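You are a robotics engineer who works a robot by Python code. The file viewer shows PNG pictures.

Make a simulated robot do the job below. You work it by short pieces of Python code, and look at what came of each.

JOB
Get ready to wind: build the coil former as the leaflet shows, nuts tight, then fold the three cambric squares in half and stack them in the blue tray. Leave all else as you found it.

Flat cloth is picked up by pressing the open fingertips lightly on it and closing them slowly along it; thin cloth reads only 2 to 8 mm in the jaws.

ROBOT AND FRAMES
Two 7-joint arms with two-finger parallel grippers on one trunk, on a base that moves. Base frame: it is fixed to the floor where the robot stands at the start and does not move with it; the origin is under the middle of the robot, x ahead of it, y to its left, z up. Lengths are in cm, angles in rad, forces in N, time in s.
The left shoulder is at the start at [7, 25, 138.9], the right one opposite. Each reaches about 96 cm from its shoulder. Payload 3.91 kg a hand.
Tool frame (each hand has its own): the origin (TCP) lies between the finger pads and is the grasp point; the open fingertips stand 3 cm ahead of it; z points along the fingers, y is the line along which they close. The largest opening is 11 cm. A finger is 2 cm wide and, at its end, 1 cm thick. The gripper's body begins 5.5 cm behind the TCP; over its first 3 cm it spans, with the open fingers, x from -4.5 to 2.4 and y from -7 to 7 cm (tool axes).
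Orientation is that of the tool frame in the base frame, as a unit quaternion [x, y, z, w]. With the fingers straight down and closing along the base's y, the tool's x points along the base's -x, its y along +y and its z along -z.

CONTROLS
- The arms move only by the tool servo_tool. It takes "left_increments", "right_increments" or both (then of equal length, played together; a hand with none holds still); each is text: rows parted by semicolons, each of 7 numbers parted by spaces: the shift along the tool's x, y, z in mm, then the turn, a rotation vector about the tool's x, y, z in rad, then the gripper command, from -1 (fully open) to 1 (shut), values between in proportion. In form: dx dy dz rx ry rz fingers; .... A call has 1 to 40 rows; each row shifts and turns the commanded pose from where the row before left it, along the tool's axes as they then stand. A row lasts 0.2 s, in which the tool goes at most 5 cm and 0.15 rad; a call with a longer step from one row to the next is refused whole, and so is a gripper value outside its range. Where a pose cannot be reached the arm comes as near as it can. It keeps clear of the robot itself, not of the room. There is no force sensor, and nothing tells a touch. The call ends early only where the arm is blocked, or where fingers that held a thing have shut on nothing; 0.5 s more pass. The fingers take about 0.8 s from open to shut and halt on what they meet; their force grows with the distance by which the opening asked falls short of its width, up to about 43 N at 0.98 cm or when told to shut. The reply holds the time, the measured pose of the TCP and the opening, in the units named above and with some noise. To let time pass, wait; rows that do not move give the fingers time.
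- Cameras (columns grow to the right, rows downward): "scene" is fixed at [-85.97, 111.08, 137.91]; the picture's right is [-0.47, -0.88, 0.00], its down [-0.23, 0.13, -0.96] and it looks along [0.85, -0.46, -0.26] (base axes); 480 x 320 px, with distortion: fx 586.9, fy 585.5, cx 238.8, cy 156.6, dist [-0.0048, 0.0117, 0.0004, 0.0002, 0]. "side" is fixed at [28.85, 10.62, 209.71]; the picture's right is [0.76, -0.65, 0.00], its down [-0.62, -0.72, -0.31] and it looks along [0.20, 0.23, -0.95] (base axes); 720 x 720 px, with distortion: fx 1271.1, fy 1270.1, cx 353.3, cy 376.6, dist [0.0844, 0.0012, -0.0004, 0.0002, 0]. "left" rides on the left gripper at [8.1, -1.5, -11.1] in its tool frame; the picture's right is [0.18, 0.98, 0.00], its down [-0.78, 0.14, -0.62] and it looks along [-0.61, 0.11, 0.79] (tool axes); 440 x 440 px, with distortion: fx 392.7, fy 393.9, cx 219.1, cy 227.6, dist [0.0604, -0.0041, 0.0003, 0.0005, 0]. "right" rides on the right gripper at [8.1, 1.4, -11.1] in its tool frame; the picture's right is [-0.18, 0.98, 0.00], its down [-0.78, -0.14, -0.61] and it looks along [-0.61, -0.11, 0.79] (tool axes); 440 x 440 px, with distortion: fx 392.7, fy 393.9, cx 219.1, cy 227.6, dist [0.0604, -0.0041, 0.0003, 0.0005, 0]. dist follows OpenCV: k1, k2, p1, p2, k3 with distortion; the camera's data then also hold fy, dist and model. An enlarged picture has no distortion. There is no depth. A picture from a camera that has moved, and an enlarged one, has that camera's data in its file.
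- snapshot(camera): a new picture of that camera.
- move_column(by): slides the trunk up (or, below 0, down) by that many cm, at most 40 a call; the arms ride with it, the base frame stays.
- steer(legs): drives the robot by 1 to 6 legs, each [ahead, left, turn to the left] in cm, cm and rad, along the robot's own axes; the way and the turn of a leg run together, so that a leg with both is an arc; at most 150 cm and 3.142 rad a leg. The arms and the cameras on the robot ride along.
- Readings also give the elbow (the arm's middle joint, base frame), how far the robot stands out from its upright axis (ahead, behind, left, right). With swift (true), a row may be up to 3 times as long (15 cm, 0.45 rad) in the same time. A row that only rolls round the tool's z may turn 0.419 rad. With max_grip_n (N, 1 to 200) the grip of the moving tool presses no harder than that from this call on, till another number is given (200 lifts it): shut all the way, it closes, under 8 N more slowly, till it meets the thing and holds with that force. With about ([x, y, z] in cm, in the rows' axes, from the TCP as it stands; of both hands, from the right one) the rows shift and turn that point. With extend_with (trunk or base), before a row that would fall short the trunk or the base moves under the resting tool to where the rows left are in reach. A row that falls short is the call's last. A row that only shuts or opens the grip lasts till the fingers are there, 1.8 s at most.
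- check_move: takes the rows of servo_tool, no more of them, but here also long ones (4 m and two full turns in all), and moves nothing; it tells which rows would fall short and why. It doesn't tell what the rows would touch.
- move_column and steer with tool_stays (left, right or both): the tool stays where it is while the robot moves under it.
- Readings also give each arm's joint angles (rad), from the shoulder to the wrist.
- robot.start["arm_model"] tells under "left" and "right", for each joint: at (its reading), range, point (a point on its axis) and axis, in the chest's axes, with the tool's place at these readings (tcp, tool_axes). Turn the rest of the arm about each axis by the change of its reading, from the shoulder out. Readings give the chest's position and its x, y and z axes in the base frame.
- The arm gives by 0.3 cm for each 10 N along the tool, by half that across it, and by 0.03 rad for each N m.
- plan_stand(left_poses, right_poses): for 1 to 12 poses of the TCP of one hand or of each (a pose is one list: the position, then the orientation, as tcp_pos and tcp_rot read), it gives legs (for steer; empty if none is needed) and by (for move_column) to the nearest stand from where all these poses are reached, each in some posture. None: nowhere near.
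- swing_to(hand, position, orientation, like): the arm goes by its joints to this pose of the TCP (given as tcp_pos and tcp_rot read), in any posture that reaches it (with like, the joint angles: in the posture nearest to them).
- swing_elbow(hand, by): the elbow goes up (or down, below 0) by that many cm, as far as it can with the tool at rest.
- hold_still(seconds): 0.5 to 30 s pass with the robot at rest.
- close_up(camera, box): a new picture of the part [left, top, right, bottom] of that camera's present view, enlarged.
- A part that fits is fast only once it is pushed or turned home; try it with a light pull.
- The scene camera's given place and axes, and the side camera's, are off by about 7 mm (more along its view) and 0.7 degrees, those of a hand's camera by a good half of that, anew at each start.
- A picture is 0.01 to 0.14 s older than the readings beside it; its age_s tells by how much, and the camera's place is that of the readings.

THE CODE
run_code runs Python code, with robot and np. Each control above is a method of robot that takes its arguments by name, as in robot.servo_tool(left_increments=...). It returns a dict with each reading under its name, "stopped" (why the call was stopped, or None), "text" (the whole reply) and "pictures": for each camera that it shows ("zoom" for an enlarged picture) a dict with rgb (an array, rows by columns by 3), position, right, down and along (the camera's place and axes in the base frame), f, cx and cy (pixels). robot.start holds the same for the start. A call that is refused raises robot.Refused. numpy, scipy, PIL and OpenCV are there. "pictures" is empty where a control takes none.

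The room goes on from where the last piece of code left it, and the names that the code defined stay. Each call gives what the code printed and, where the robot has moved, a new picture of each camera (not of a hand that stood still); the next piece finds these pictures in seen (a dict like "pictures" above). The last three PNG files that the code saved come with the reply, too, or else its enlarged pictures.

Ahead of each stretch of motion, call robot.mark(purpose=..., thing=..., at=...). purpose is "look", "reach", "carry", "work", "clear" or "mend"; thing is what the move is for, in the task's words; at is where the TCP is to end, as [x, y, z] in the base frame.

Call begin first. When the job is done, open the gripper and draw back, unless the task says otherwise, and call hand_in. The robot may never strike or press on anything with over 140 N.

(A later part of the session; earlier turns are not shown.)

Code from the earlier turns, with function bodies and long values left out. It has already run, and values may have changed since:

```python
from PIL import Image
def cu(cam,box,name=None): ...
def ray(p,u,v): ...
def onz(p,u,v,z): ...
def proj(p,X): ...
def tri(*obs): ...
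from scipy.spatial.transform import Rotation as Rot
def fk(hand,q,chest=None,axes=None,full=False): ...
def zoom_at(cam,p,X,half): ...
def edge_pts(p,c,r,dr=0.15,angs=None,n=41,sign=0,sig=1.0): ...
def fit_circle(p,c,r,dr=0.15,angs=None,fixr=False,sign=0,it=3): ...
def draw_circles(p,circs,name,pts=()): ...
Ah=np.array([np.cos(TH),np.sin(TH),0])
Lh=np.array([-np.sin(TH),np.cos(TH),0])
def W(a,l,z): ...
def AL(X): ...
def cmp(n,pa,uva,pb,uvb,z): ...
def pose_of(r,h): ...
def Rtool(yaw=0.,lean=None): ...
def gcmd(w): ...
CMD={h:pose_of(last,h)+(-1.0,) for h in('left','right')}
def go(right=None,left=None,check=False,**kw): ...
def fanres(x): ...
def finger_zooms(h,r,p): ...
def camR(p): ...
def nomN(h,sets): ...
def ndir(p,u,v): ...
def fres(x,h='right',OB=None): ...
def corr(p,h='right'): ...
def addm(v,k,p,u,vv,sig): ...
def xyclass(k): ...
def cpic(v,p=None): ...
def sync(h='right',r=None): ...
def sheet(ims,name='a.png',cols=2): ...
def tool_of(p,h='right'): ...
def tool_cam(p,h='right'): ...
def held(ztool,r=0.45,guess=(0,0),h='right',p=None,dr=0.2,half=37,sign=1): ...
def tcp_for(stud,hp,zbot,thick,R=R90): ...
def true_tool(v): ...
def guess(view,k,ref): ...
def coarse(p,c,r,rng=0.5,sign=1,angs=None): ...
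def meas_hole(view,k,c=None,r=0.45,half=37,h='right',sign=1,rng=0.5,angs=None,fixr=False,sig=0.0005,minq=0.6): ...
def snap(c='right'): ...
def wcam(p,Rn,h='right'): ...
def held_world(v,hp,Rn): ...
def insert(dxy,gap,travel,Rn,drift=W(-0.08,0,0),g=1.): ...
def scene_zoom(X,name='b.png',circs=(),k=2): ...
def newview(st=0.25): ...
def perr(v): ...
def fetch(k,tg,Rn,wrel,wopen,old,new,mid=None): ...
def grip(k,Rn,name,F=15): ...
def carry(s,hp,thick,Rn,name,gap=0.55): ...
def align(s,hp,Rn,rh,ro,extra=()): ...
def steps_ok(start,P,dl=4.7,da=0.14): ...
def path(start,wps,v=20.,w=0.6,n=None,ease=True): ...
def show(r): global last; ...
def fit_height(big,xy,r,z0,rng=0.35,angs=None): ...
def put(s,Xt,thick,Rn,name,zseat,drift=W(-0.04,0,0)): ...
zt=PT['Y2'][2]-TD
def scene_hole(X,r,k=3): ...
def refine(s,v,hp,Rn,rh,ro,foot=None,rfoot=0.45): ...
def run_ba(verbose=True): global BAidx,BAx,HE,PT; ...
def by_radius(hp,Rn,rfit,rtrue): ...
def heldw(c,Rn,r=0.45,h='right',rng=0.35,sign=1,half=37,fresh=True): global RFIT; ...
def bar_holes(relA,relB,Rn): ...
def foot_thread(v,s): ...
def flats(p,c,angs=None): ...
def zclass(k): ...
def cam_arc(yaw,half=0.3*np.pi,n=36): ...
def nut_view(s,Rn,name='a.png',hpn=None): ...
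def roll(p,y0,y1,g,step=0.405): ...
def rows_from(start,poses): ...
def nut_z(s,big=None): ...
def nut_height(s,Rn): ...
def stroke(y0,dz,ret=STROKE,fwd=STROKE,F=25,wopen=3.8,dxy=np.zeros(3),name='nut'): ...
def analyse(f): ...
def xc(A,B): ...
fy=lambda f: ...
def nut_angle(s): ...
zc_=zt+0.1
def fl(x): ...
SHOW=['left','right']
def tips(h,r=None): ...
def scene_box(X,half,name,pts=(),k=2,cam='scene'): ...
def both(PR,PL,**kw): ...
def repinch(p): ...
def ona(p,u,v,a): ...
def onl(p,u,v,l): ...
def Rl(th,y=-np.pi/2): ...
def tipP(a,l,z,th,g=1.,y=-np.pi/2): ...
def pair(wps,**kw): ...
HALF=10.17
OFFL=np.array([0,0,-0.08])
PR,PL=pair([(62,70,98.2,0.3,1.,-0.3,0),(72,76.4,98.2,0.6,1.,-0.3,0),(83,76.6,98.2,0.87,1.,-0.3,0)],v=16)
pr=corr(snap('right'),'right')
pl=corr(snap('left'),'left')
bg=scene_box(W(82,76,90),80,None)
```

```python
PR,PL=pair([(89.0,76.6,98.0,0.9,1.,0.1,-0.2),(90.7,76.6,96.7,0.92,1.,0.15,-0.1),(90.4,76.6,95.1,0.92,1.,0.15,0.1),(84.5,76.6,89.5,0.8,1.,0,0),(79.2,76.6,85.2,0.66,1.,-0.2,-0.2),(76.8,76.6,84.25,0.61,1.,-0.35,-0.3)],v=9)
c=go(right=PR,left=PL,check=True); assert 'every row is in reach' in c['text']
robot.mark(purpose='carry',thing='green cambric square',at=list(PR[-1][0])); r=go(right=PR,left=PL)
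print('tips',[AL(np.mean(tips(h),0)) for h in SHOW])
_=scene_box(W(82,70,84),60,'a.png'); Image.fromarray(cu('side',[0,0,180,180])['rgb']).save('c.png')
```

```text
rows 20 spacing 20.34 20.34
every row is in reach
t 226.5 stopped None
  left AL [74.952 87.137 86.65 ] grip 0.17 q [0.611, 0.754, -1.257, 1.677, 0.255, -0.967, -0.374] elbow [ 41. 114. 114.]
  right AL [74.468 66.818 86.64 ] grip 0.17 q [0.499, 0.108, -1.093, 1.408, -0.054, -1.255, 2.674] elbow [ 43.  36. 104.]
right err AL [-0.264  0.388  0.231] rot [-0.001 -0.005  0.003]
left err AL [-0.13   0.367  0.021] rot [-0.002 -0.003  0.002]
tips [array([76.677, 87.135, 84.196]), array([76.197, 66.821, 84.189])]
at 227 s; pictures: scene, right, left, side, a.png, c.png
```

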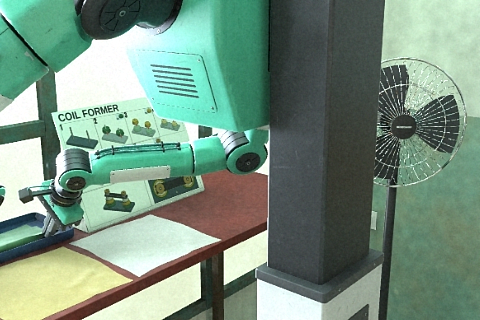

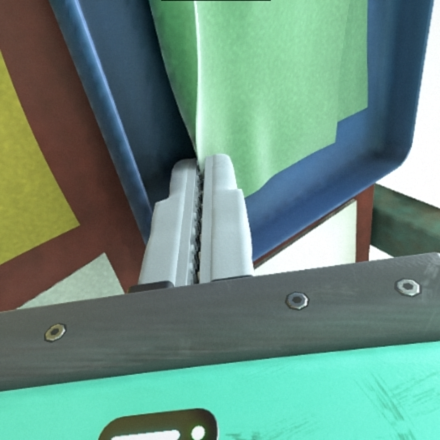

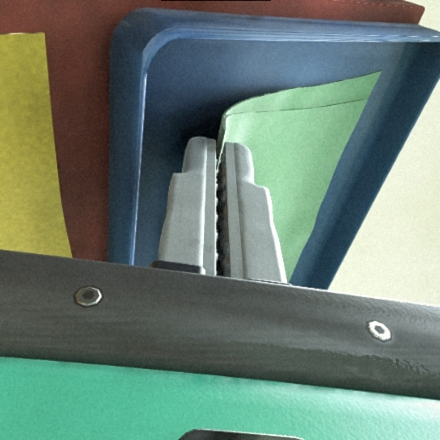

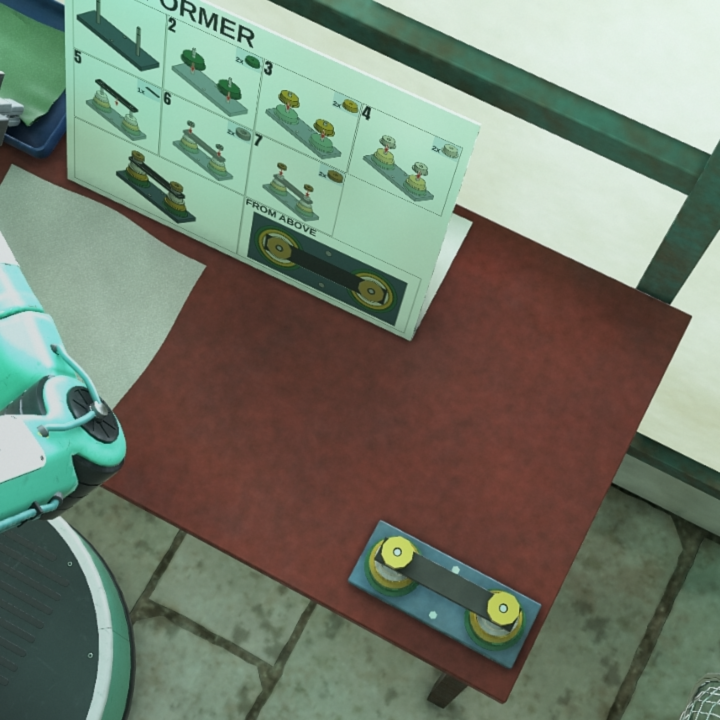

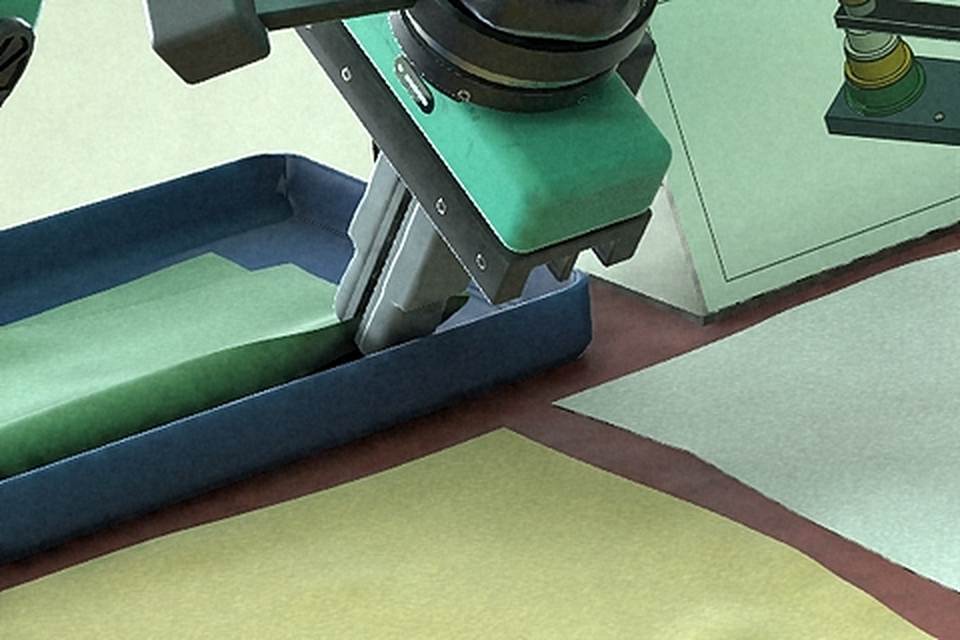

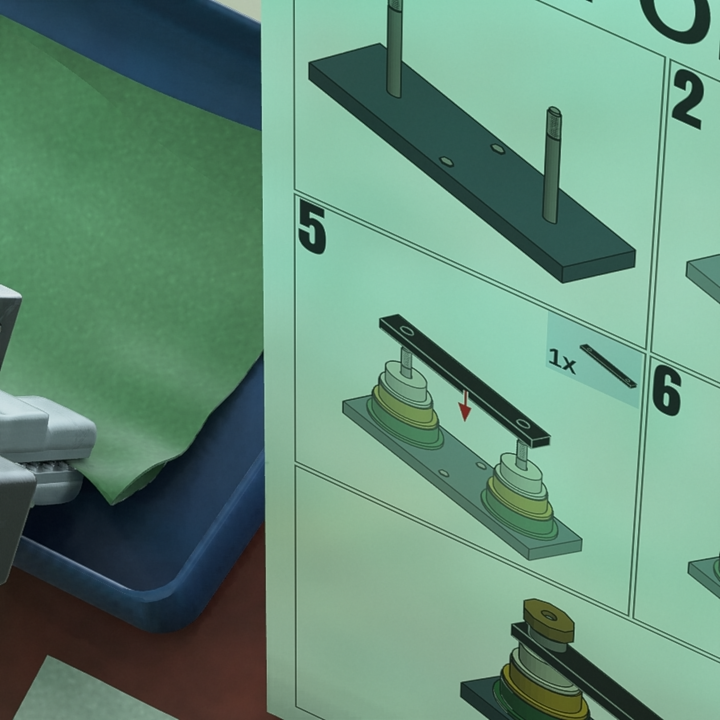

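```python
zf=82.6
pr=corr(snap('right'),'right'); pl=corr(snap('left'),'left')
zr=corr(cu('right',[240,20,420,200],'a.png'),'right'); zl=corr(cu('left',[200,20,420,240],'b.png'),'left')
print('R bottom,top',AL(onz(pr,368,107,zf)),AL(onz(pr,336,141,zf)),'L bottom,top',AL(onz(pl,381,70,zf)),AL(onz(pl,368,97,zf)))
bg=scene_box(W(82,70,84),60,None); print(AL(tri((bg,212,252),(pr,368,107))[0]),AL(tri((bg,290,263),(pr,336,141))[0]))
```

```text
R bottom,top [88.746 64.974 82.6  ] [86.041 63.927 82.6  ] L bottom,top [87.871 89.741 82.6  ] [87.754 88.322 82.6  ]
[88.121 65.156 83.013] [85.731 63.966 82.849]
at 227 s; pictures: a.png, b.png
```

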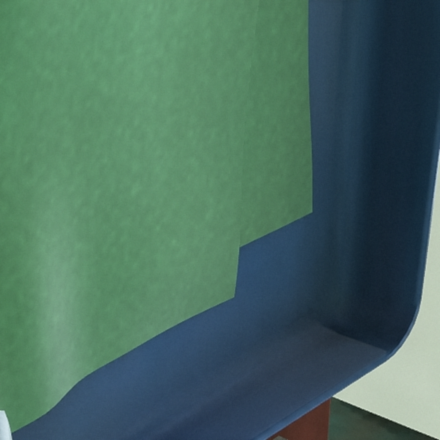

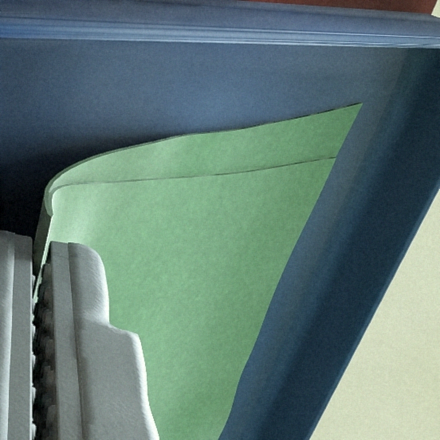

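```python
def release(back=4.0,up=2.0,w=1.5):
    g=gcmd(w); out=[]
    for h in('right','left'):
        p,R,_=CMD[h]; z=R[:,2]
        out.append([(p,R,g),(p-z*0.7+[0,0,0.1],R,g),(p-z*1.8+[0,0,0.3],R,g),(p-z*3.0+[0,0,up*0.5],R,g),(p-z*back+[0,0,up],R,g)])
    return out
PR,PL=release()
robot.mark(purpose='clear',thing='green cambric square',at=list(PR[-1][0])); r=go(right=PR,left=PL)
_=scene_box(W(82,70,84),60,'a.png'); Image.fromarray(cu('side',[0,0,180,180])['rgb']).save('c.png')
```

```text
t 228.2 stopped None
  left AL [72.638 87.107 91.85 ] grip 1.5 q [0.625, 0.829, -1.234, 1.859, 0.291, -1.082, -0.367] elbow [ 41. 116. 116.]
  right AL [72.137 66.773 91.91 ] grip 1.5 q [0.496, 0.138, -1.082, 1.595, -0.04, -1.412, 2.655] elbow [ 43.  34. 104.]
right err AL [-0.303  0.343  0.222] rot [-0.003 -0.002  0.004]
left err AL [-0.152  0.337 -0.058] rot [-0.003 -0.001  0.002]
at 228 s; pictures: scene, right, left, side, a.png, c.png
```

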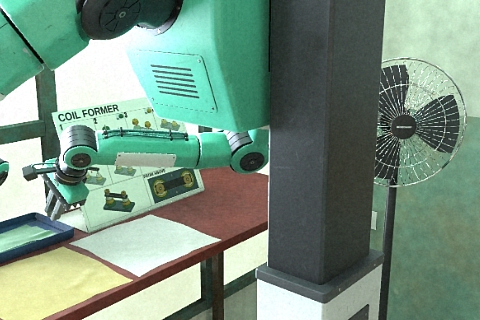

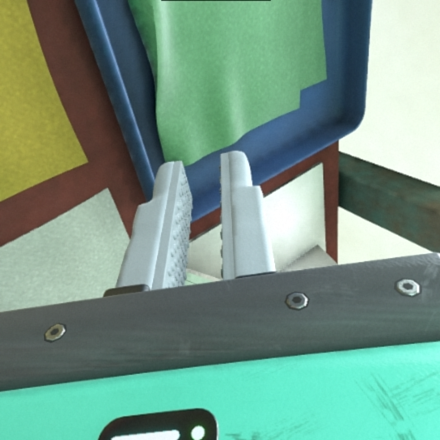

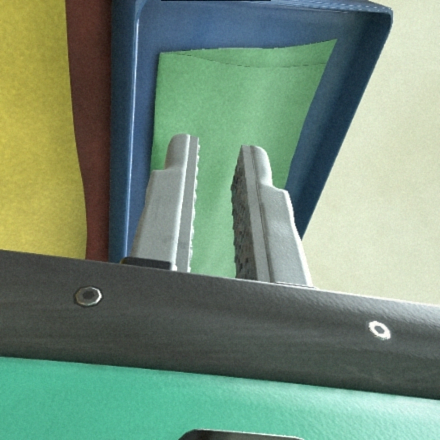

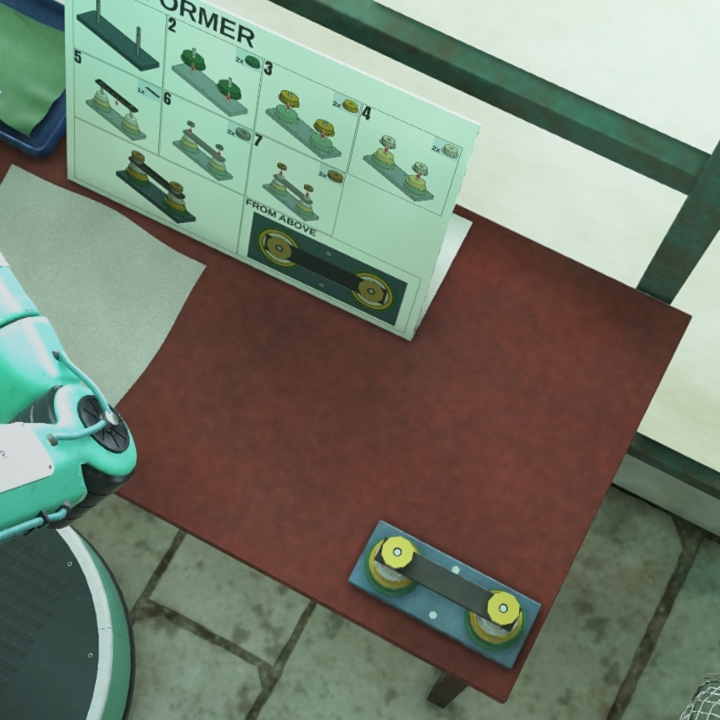

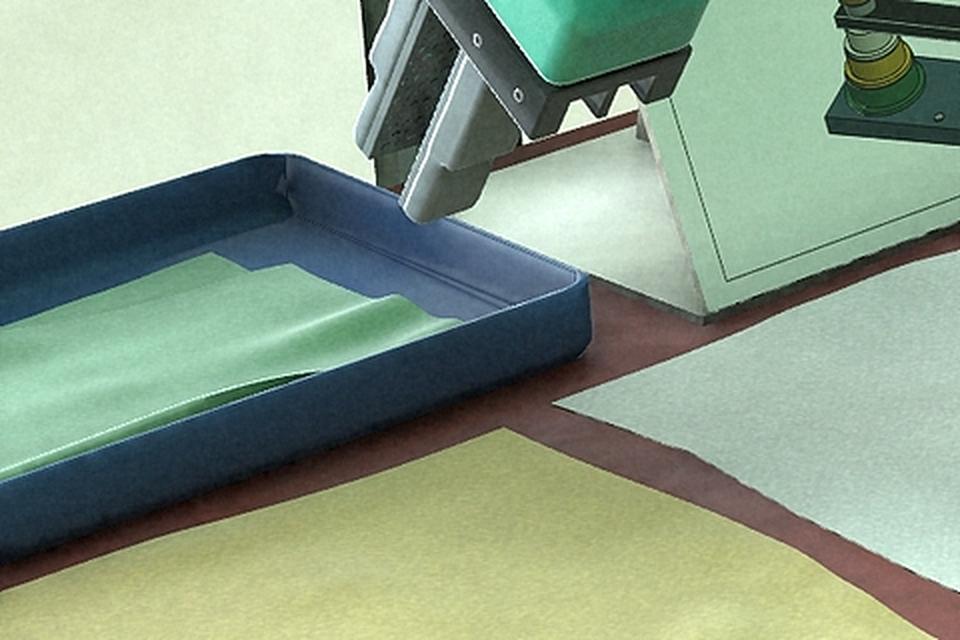

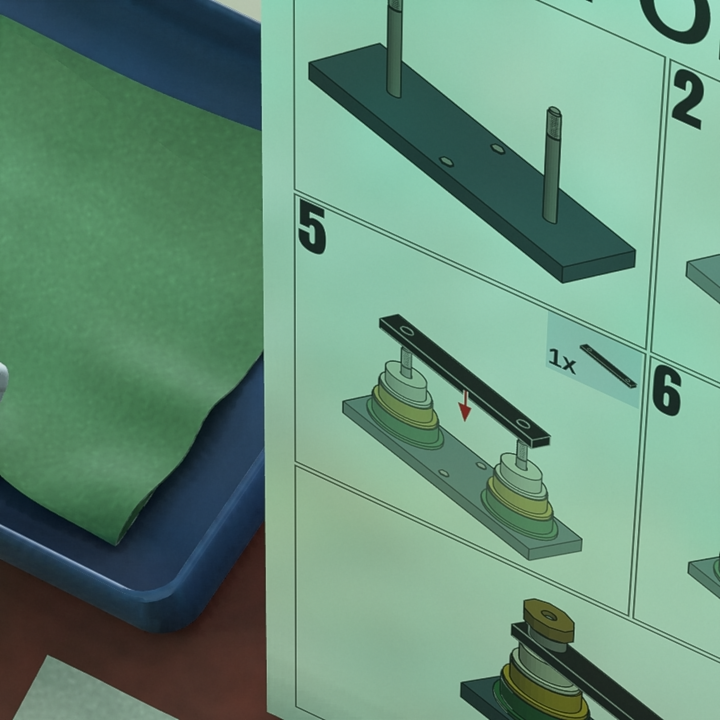

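```python
pr=corr(snap('right'),'right'); bg=scene_box(W(82,70,84),60,None)
zr=corr(cu('right',[250,30,370,150],'a.png'),'right'); zr2=corr(cu('right',[50,120,170,240],'b.png'),'right')
print('white corner told',AL(onz(pr,107,187.5,zc_)),'yellow corner told',AL(onz(pr,88,162,zc_)),'world',AL(onz(bg,553,403,zc_)),AL(onz(bg,505,428,zc_)))
off=(onz(bg,553,403,zc_)+onz(bg,505,428,zc_)-onz(pr,107,187.5,zc_)-onz(pr,88,162,zc_))/2; print('world-told',AL(off))
q=dict(pr); q['position']=pr['position']+off
for n,a_,b_ in[('bottom',(326.5,77),(212,252)),('top',(300,107),(290,263))]:
    X,e=tri((q,*a_),(bg,*b_)); print(n,AL(X),e,'told',AL(X-off))
```

```text
white corner told [71.339 64.641 82.262] yellow corner told [70.929 66.454 82.262] world [71.56  64.153 82.262] [71.111 66.073 82.262]
world-told [ 0.201 -0.435  0.   ]
bottom [88.49  64.868 82.841] [0.062, 0.062] told [88.289 65.302 82.841]
top [86.045 63.646 82.72 ] [0.023, 0.023] told [85.844 64.081 82.72 ]
at 228 s; pictures: a.png, b.png
```

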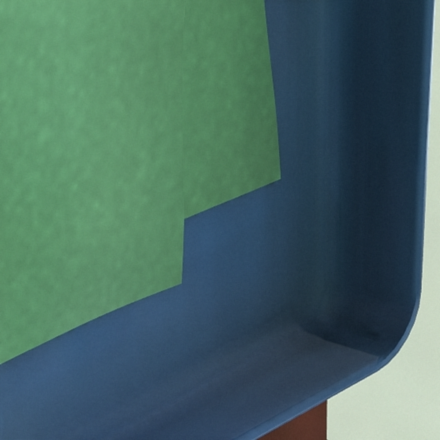

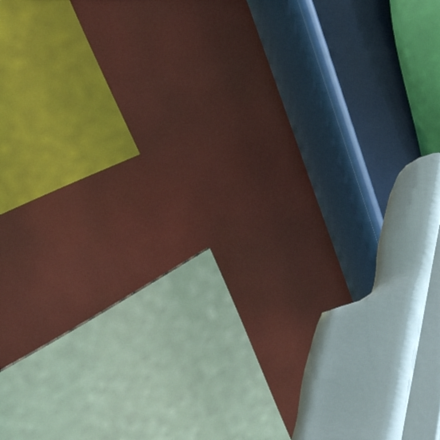

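```python
th=0.436; a0,l0,z0=85.48,65.93,82.8
P=path(CMD['right'],[tipP(82,l0,87.5,0.5,1.),tipP(a0,l0,84.6,th,1.),tipP(a0,l0,z0,th,1.)],v=10)
robot.mark(purpose='mend',thing='green cambric square',at=list(P[-1][0])); r=go(right=P)
ez=(pose_of(r,'right')[0]-CMD['right'][0])[2]; print('press',ez-0.23)
if 0.03<ez-0.23<0.3:
    P=path(CMD['right'],[tipP(a0+1.0,l0+0.5,z0,th,1.)],n=3); robot.mark(purpose='mend',thing='green cambric square',at=list(P[-1][0])); r=go(right=P)
_=scene_box(W(84,68,84),45,'a.png',k=3)
```

```text
t 230.6 stopped None
  left AL [72.592 87.125 91.88 ] grip 1.5 q [0.623, 0.829, -1.234, 1.859, 0.29, -1.08, -0.365] elbow [ 41. 116. 116.]
  right AL [84.025 66.455 86.11 ] grip 0.0 q [0.686, -0.023, -0.977, 1.012, 0.209, -1.169, 2.445] elbow [ 49.  41. 109.]
right err AL [-0.188  0.525  0.591] rot [ 0.001 -0.006  0.007]
press 0.36065546440034213
at 231 s; pictures: scene, right, side, a.png
```

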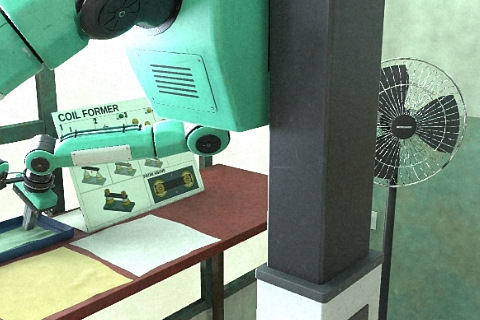

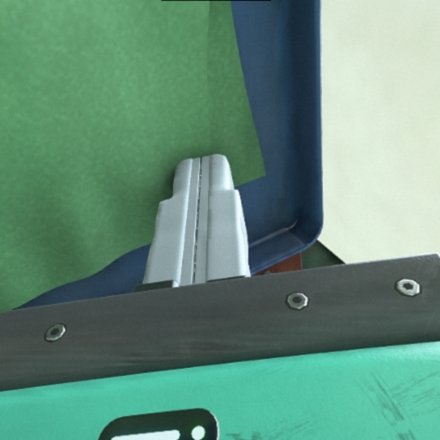

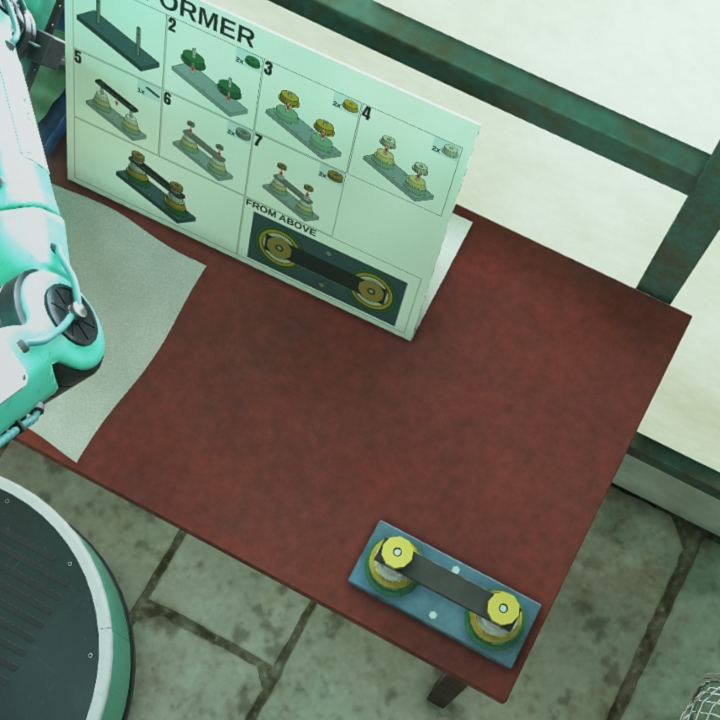

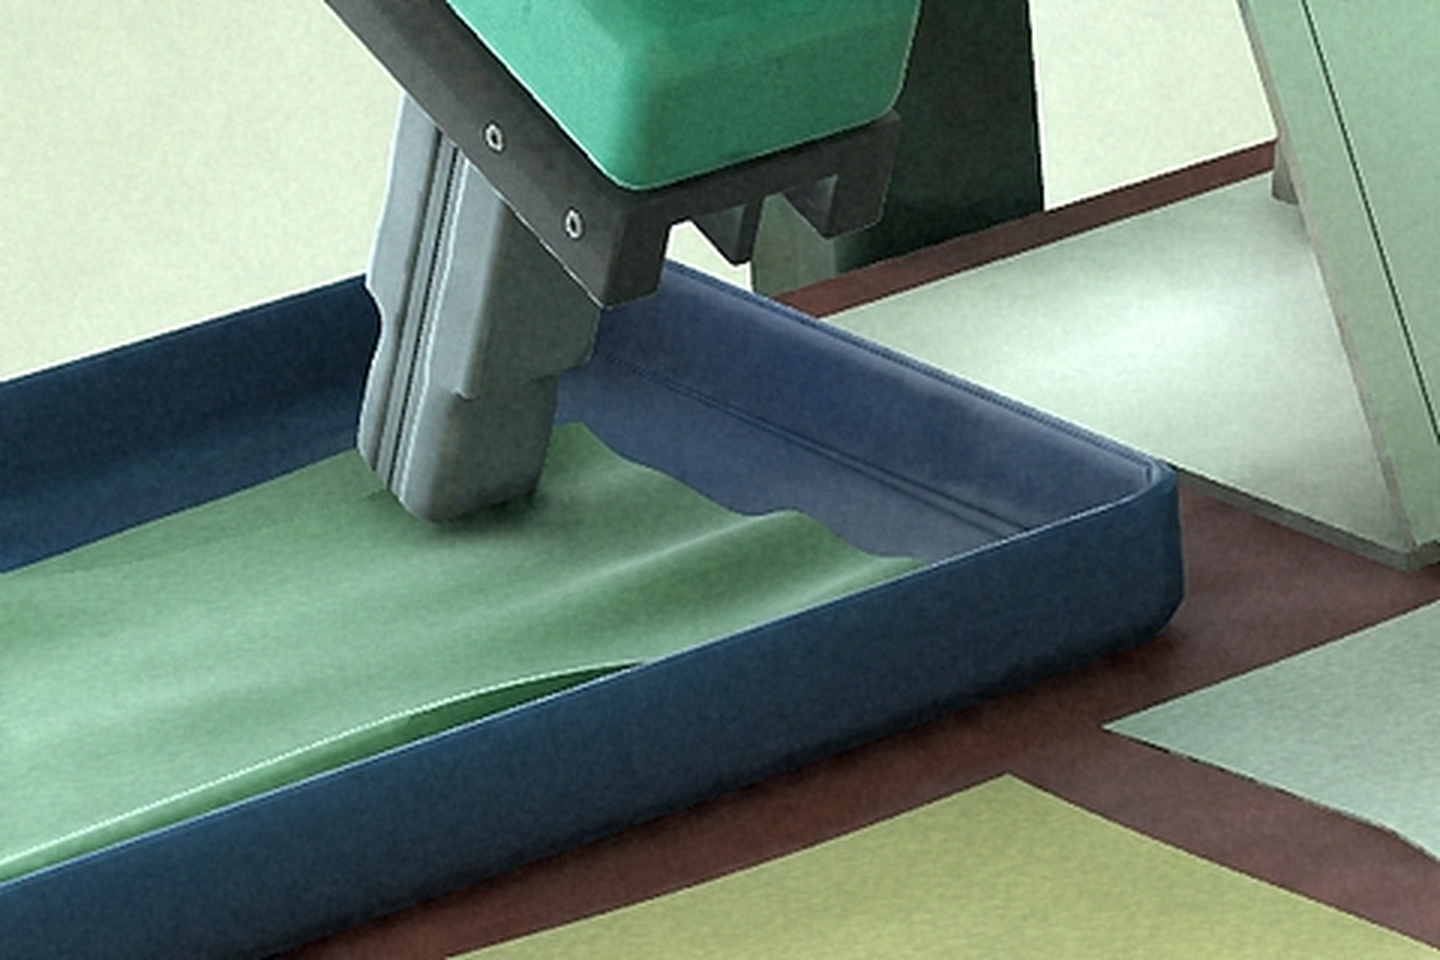

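```python
z0=83.07
P=[tipP(a0,l0,z0,th,1.)]; P+=path(P[0],[tipP(a0+1.0,l0+0.5,z0,th,1.)],n=3)
robot.mark(purpose='mend',thing='green cambric square',at=list(P[-1][0])); r=go(right=P)
_=scene_box(W(84,68,84),45,'a.png',k=3); pr=corr(snap('right'),'right'); zr=corr(cu('right',[180,20,360,200],'b.png'),'right')
```

```text
t 231.6 stopped None
  left AL [72.662 87.14  91.83 ] grip 1.5 q [0.625, 0.829, -1.234, 1.859, 0.29, -1.08, -0.365] elbow [ 41. 116. 116.]
  right AL [84.974 66.896 86.14 ] grip 0.0 q [0.707, -0.047, -0.972, 0.962, 0.215, -1.152, 2.435] elbow [ 50.  42. 109.]
right err AL [-0.239  0.466  0.351] rot [ 0.002 -0.003  0.005]
at 232 s; pictures: scene, right, side, a.png, b.png
```

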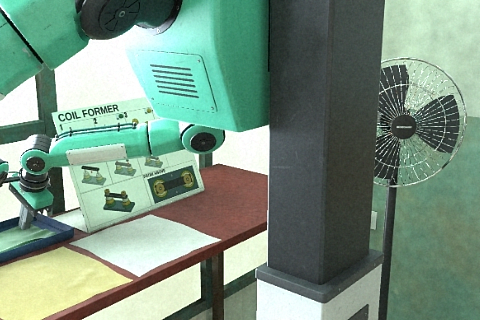

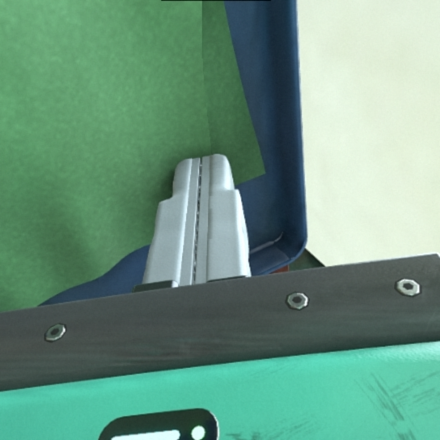

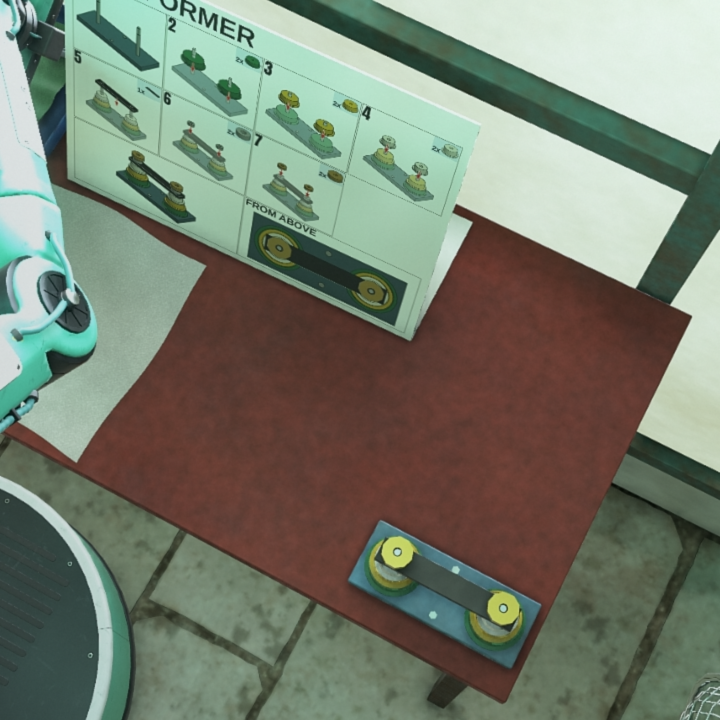

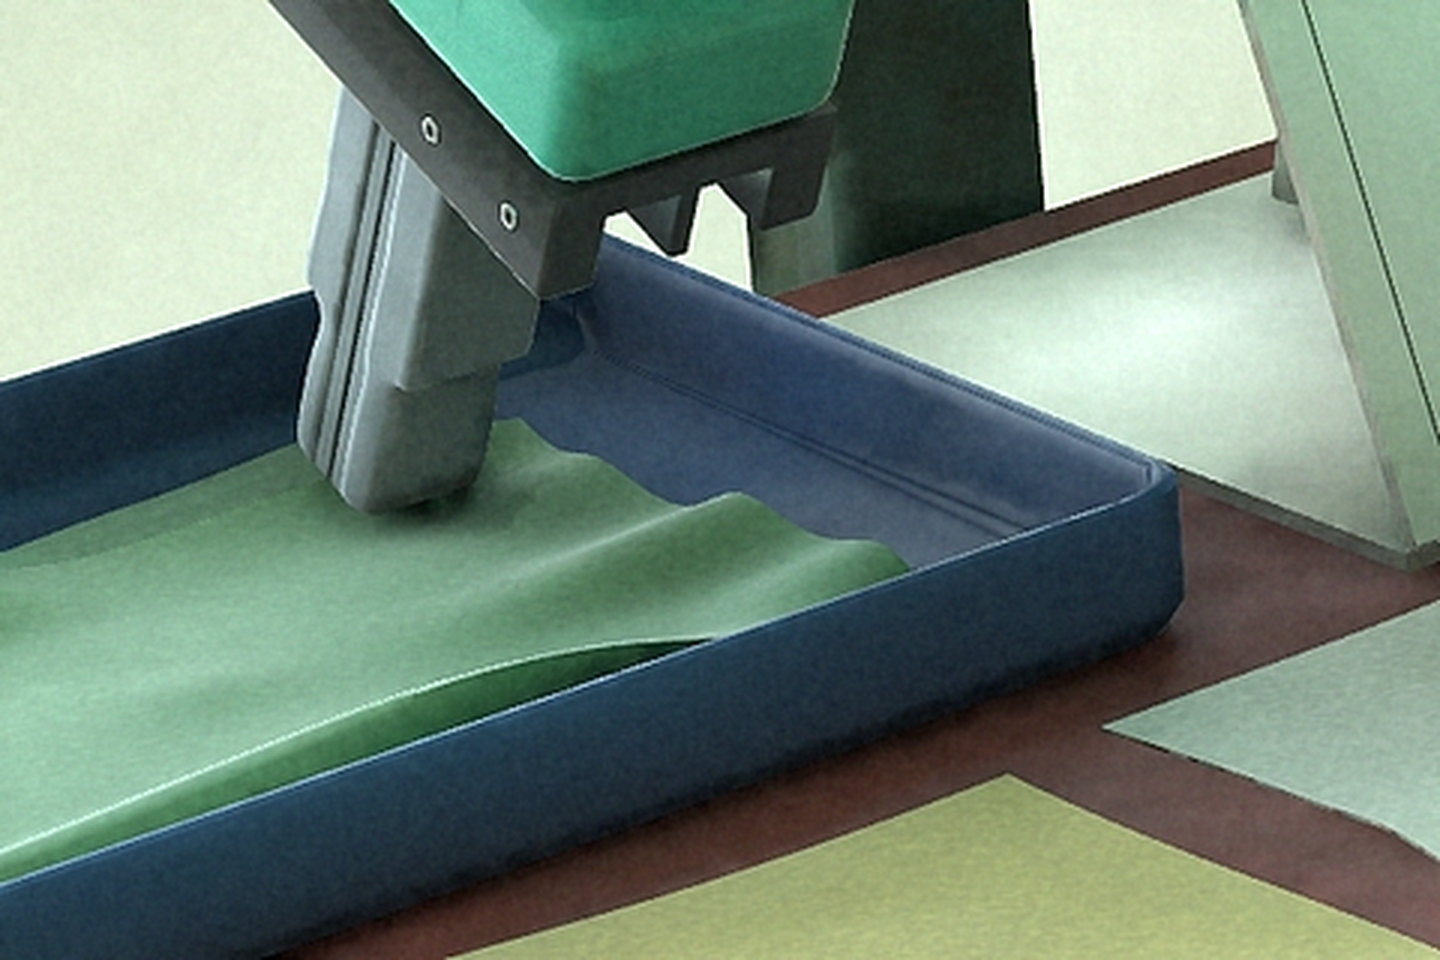

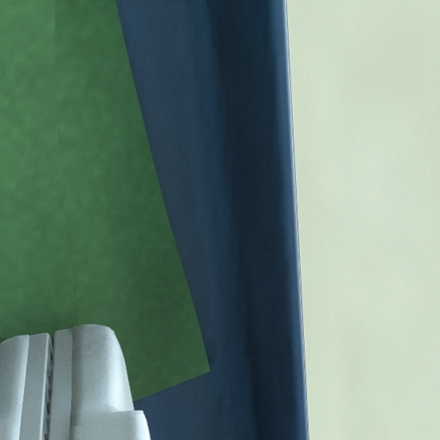

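```python
RR=Rot.from_rotvec(-0.15*Ah).as_matrix()@Rl(th); CORN=np.array([1.0,-1.08,3.0]); EC=W(-0.24,0.42,0.24)   # told minus commanded
def cornerP(a,l,z): return (W(a,l,z)-EC-RR@CORN,RR,1.)
P=path(CMD['right'],[tipP(a0,l0,z0,th,1.)],n=3); P+=[tipP(a0,l0,z0+0.8,th,1.)]; P+=path(P[-1],[cornerP(84.5,64.5,84.0)],n=3)
robot.mark(purpose='mend',thing='green cambric square',at=list(P[-1][0])); r=go(right=P)
p,R=pose_of(r,'right'); cp=p+R@CORN; print('corner told',AL(cp))
pr=corr(snap('right'),'right'); zr=corr(cu('right',[130,100,310,280]),'right')
draw_circles(zr,[],None,[W(AL(cp)[0],AL(cp)[1],82.75)]).resize((880,880)).save('b.png')
bg=scene_box(W(84,68,84),45,'a.png',[cp+off,W(AL(cp)[0],AL(cp)[1],82.75)+off],k=3)
```

```text
t 233.6 stopped None
  left AL [72.649 87.135 91.85 ] grip 1.5 q [0.625, 0.831, -1.234, 1.861, 0.29, -1.082, -0.365] elbow [ 41. 117. 116.]
  right AL [84.225 63.945 87.29 ] grip 0.0 q [0.716, -0.003, -1.026, 1.038, 0.162, -1.295, 2.442] elbow [ 50.  40. 109.]
right err AL [-0.227  0.379  0.241] rot [ 0.001 -0.005  0.006]
corner told [84.525 64.465 84.003]
at 234 s; pictures: scene, right, side, b.png, a.png
```

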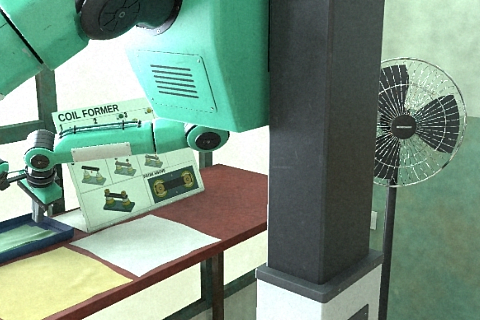

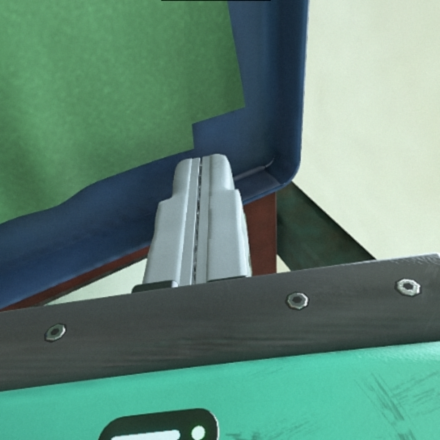

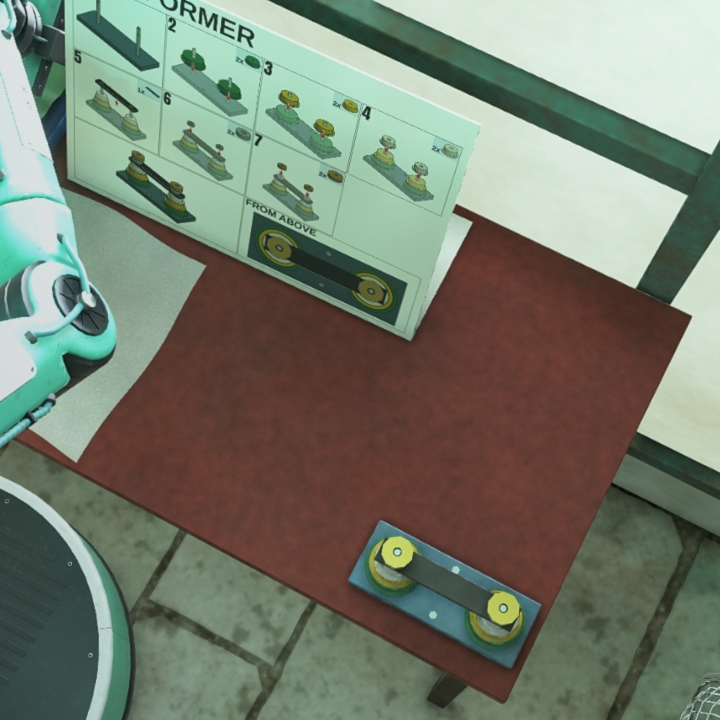

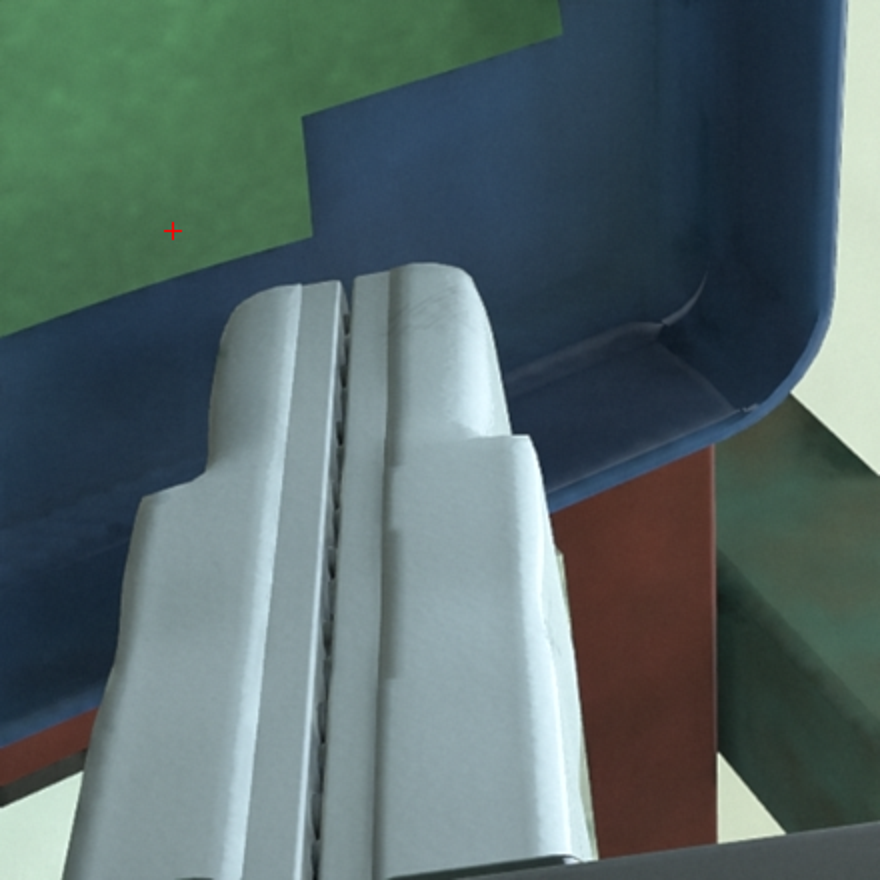

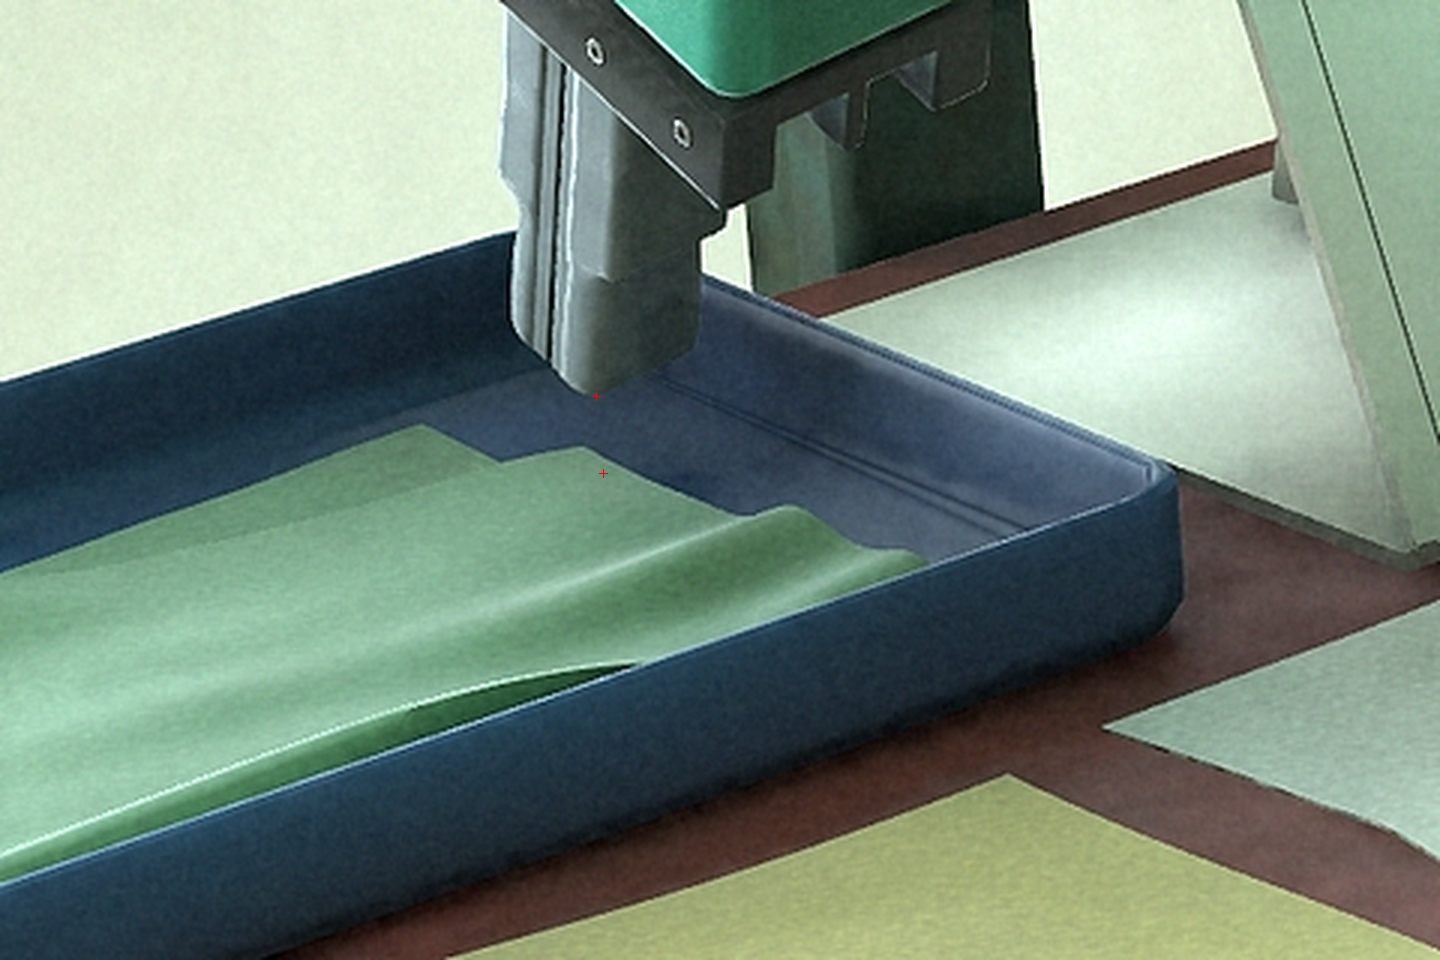

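```python
import inspect
p=snap('right'); Image.fromarray(p['rgb']).resize((880,880),Image.LANCZOS).save('r.png')
p=snap('side'); Image.fromarray(p['rgb']).save('s.png')
p=snap('left'); Image.fromarray(p['rgb']).resize((880,880),Image.LANCZOS).save('l.png')
print(CORN,EC,RR)
```

```text
[ 1.   -1.08  3.  ] [-0.378  0.302  0.24 ] [[-0.364  0.82   0.443]
 [ 0.919  0.392  0.03 ]
 [-0.149  0.418 -0.896]]
at 234 s; pictures: r.png, s.png, l.png
```

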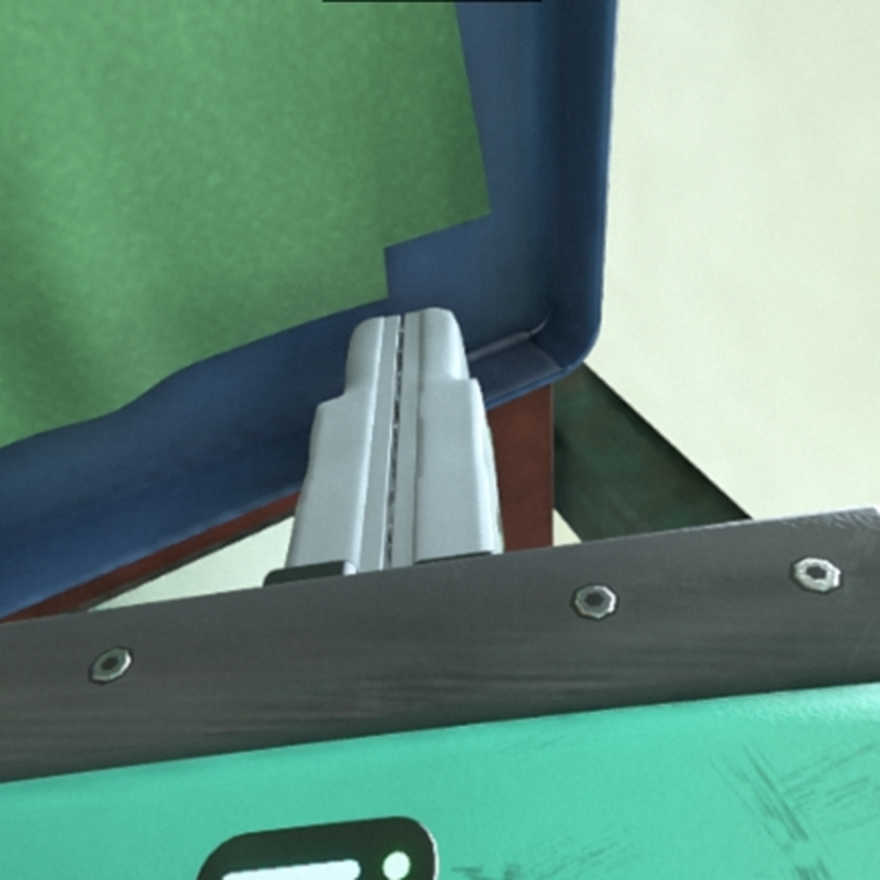

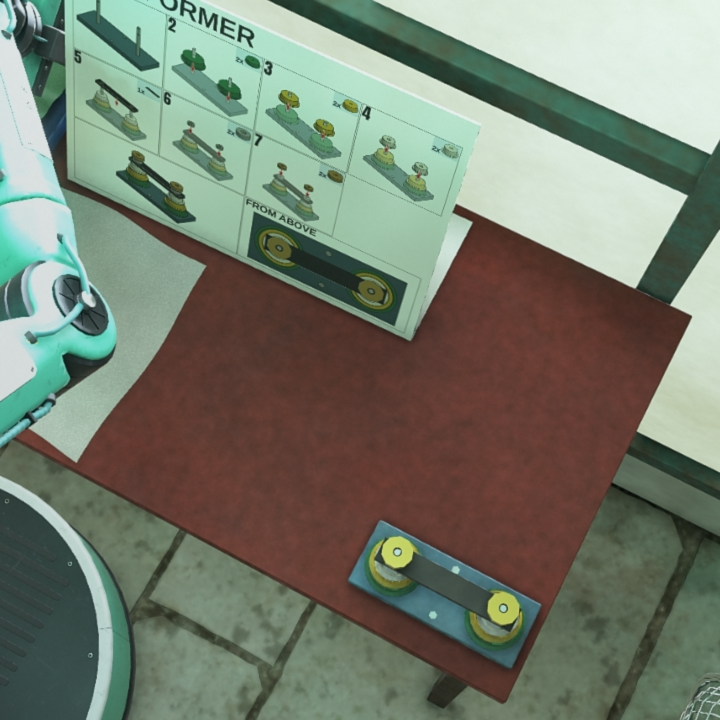

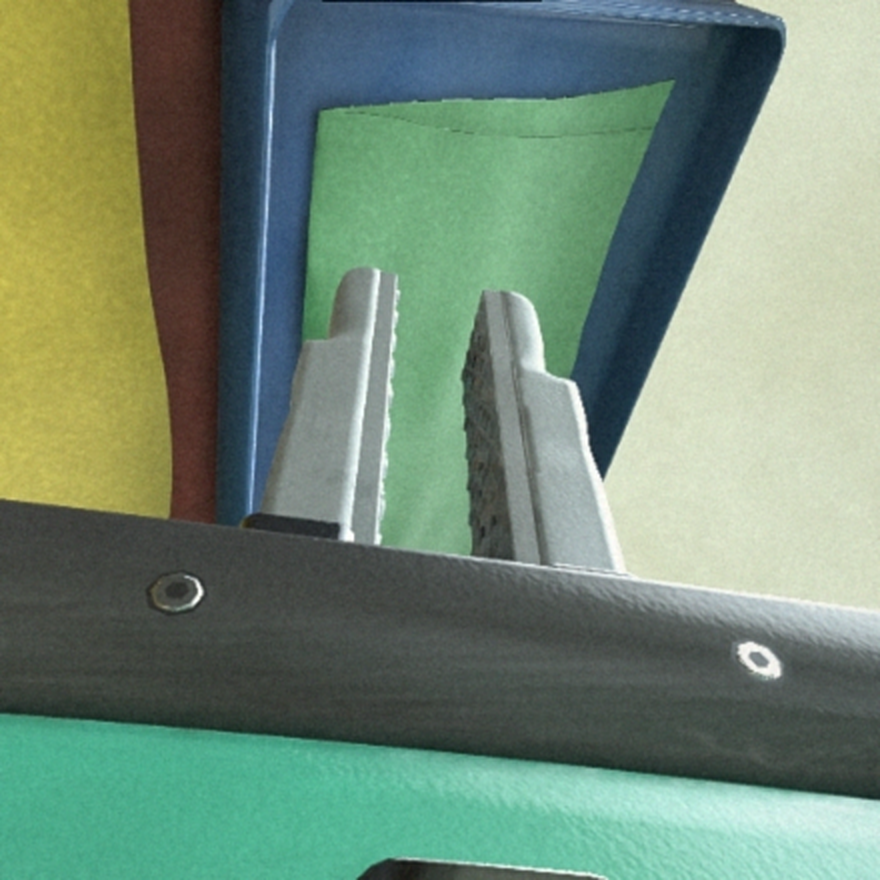

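```python
robot.mark(purpose='mend',thing='green cambric square: even up the top layer',at=list(map(float,cornerP(86.8,64.6,82.72)[0])))
P=[cornerP(84.5,64.5,83.3),cornerP(84.5,64.5,82.9),cornerP(84.5,64.5,82.72),cornerP(84.5,64.5,82.72),cornerP(84.9,64.52,82.72),cornerP(85.3,64.54,82.72),cornerP(85.7,64.56,82.72)]
r=go(right=P)
p,R=pose_of(r,'right'); print('corner',AL(p+R@CORN))
p=snap('right'); Image.fromarray(p['rgb']).resize((880,880),Image.LANCZOS).save('r.png')
```

```text
t 235.2 stopped None
  left AL [72.64  87.138 91.83 ] grip 1.5 q [0.625, 0.829, -1.234, 1.859, 0.291, -1.082, -0.367] elbow [ 41. 116. 116.]
  right AL [85.381 64.121 86.18 ] grip 0.0 q [0.731, -0.035, -1.016, 0.944, 0.159, -1.237, 2.428] elbow [ 51.  41. 110.]
right err AL [-0.271  0.496  0.411] rot [ 0.003 -0.006  0.005]
corner [85.687 64.647 82.894]
at 235 s; pictures: scene, right, side, r.png
```

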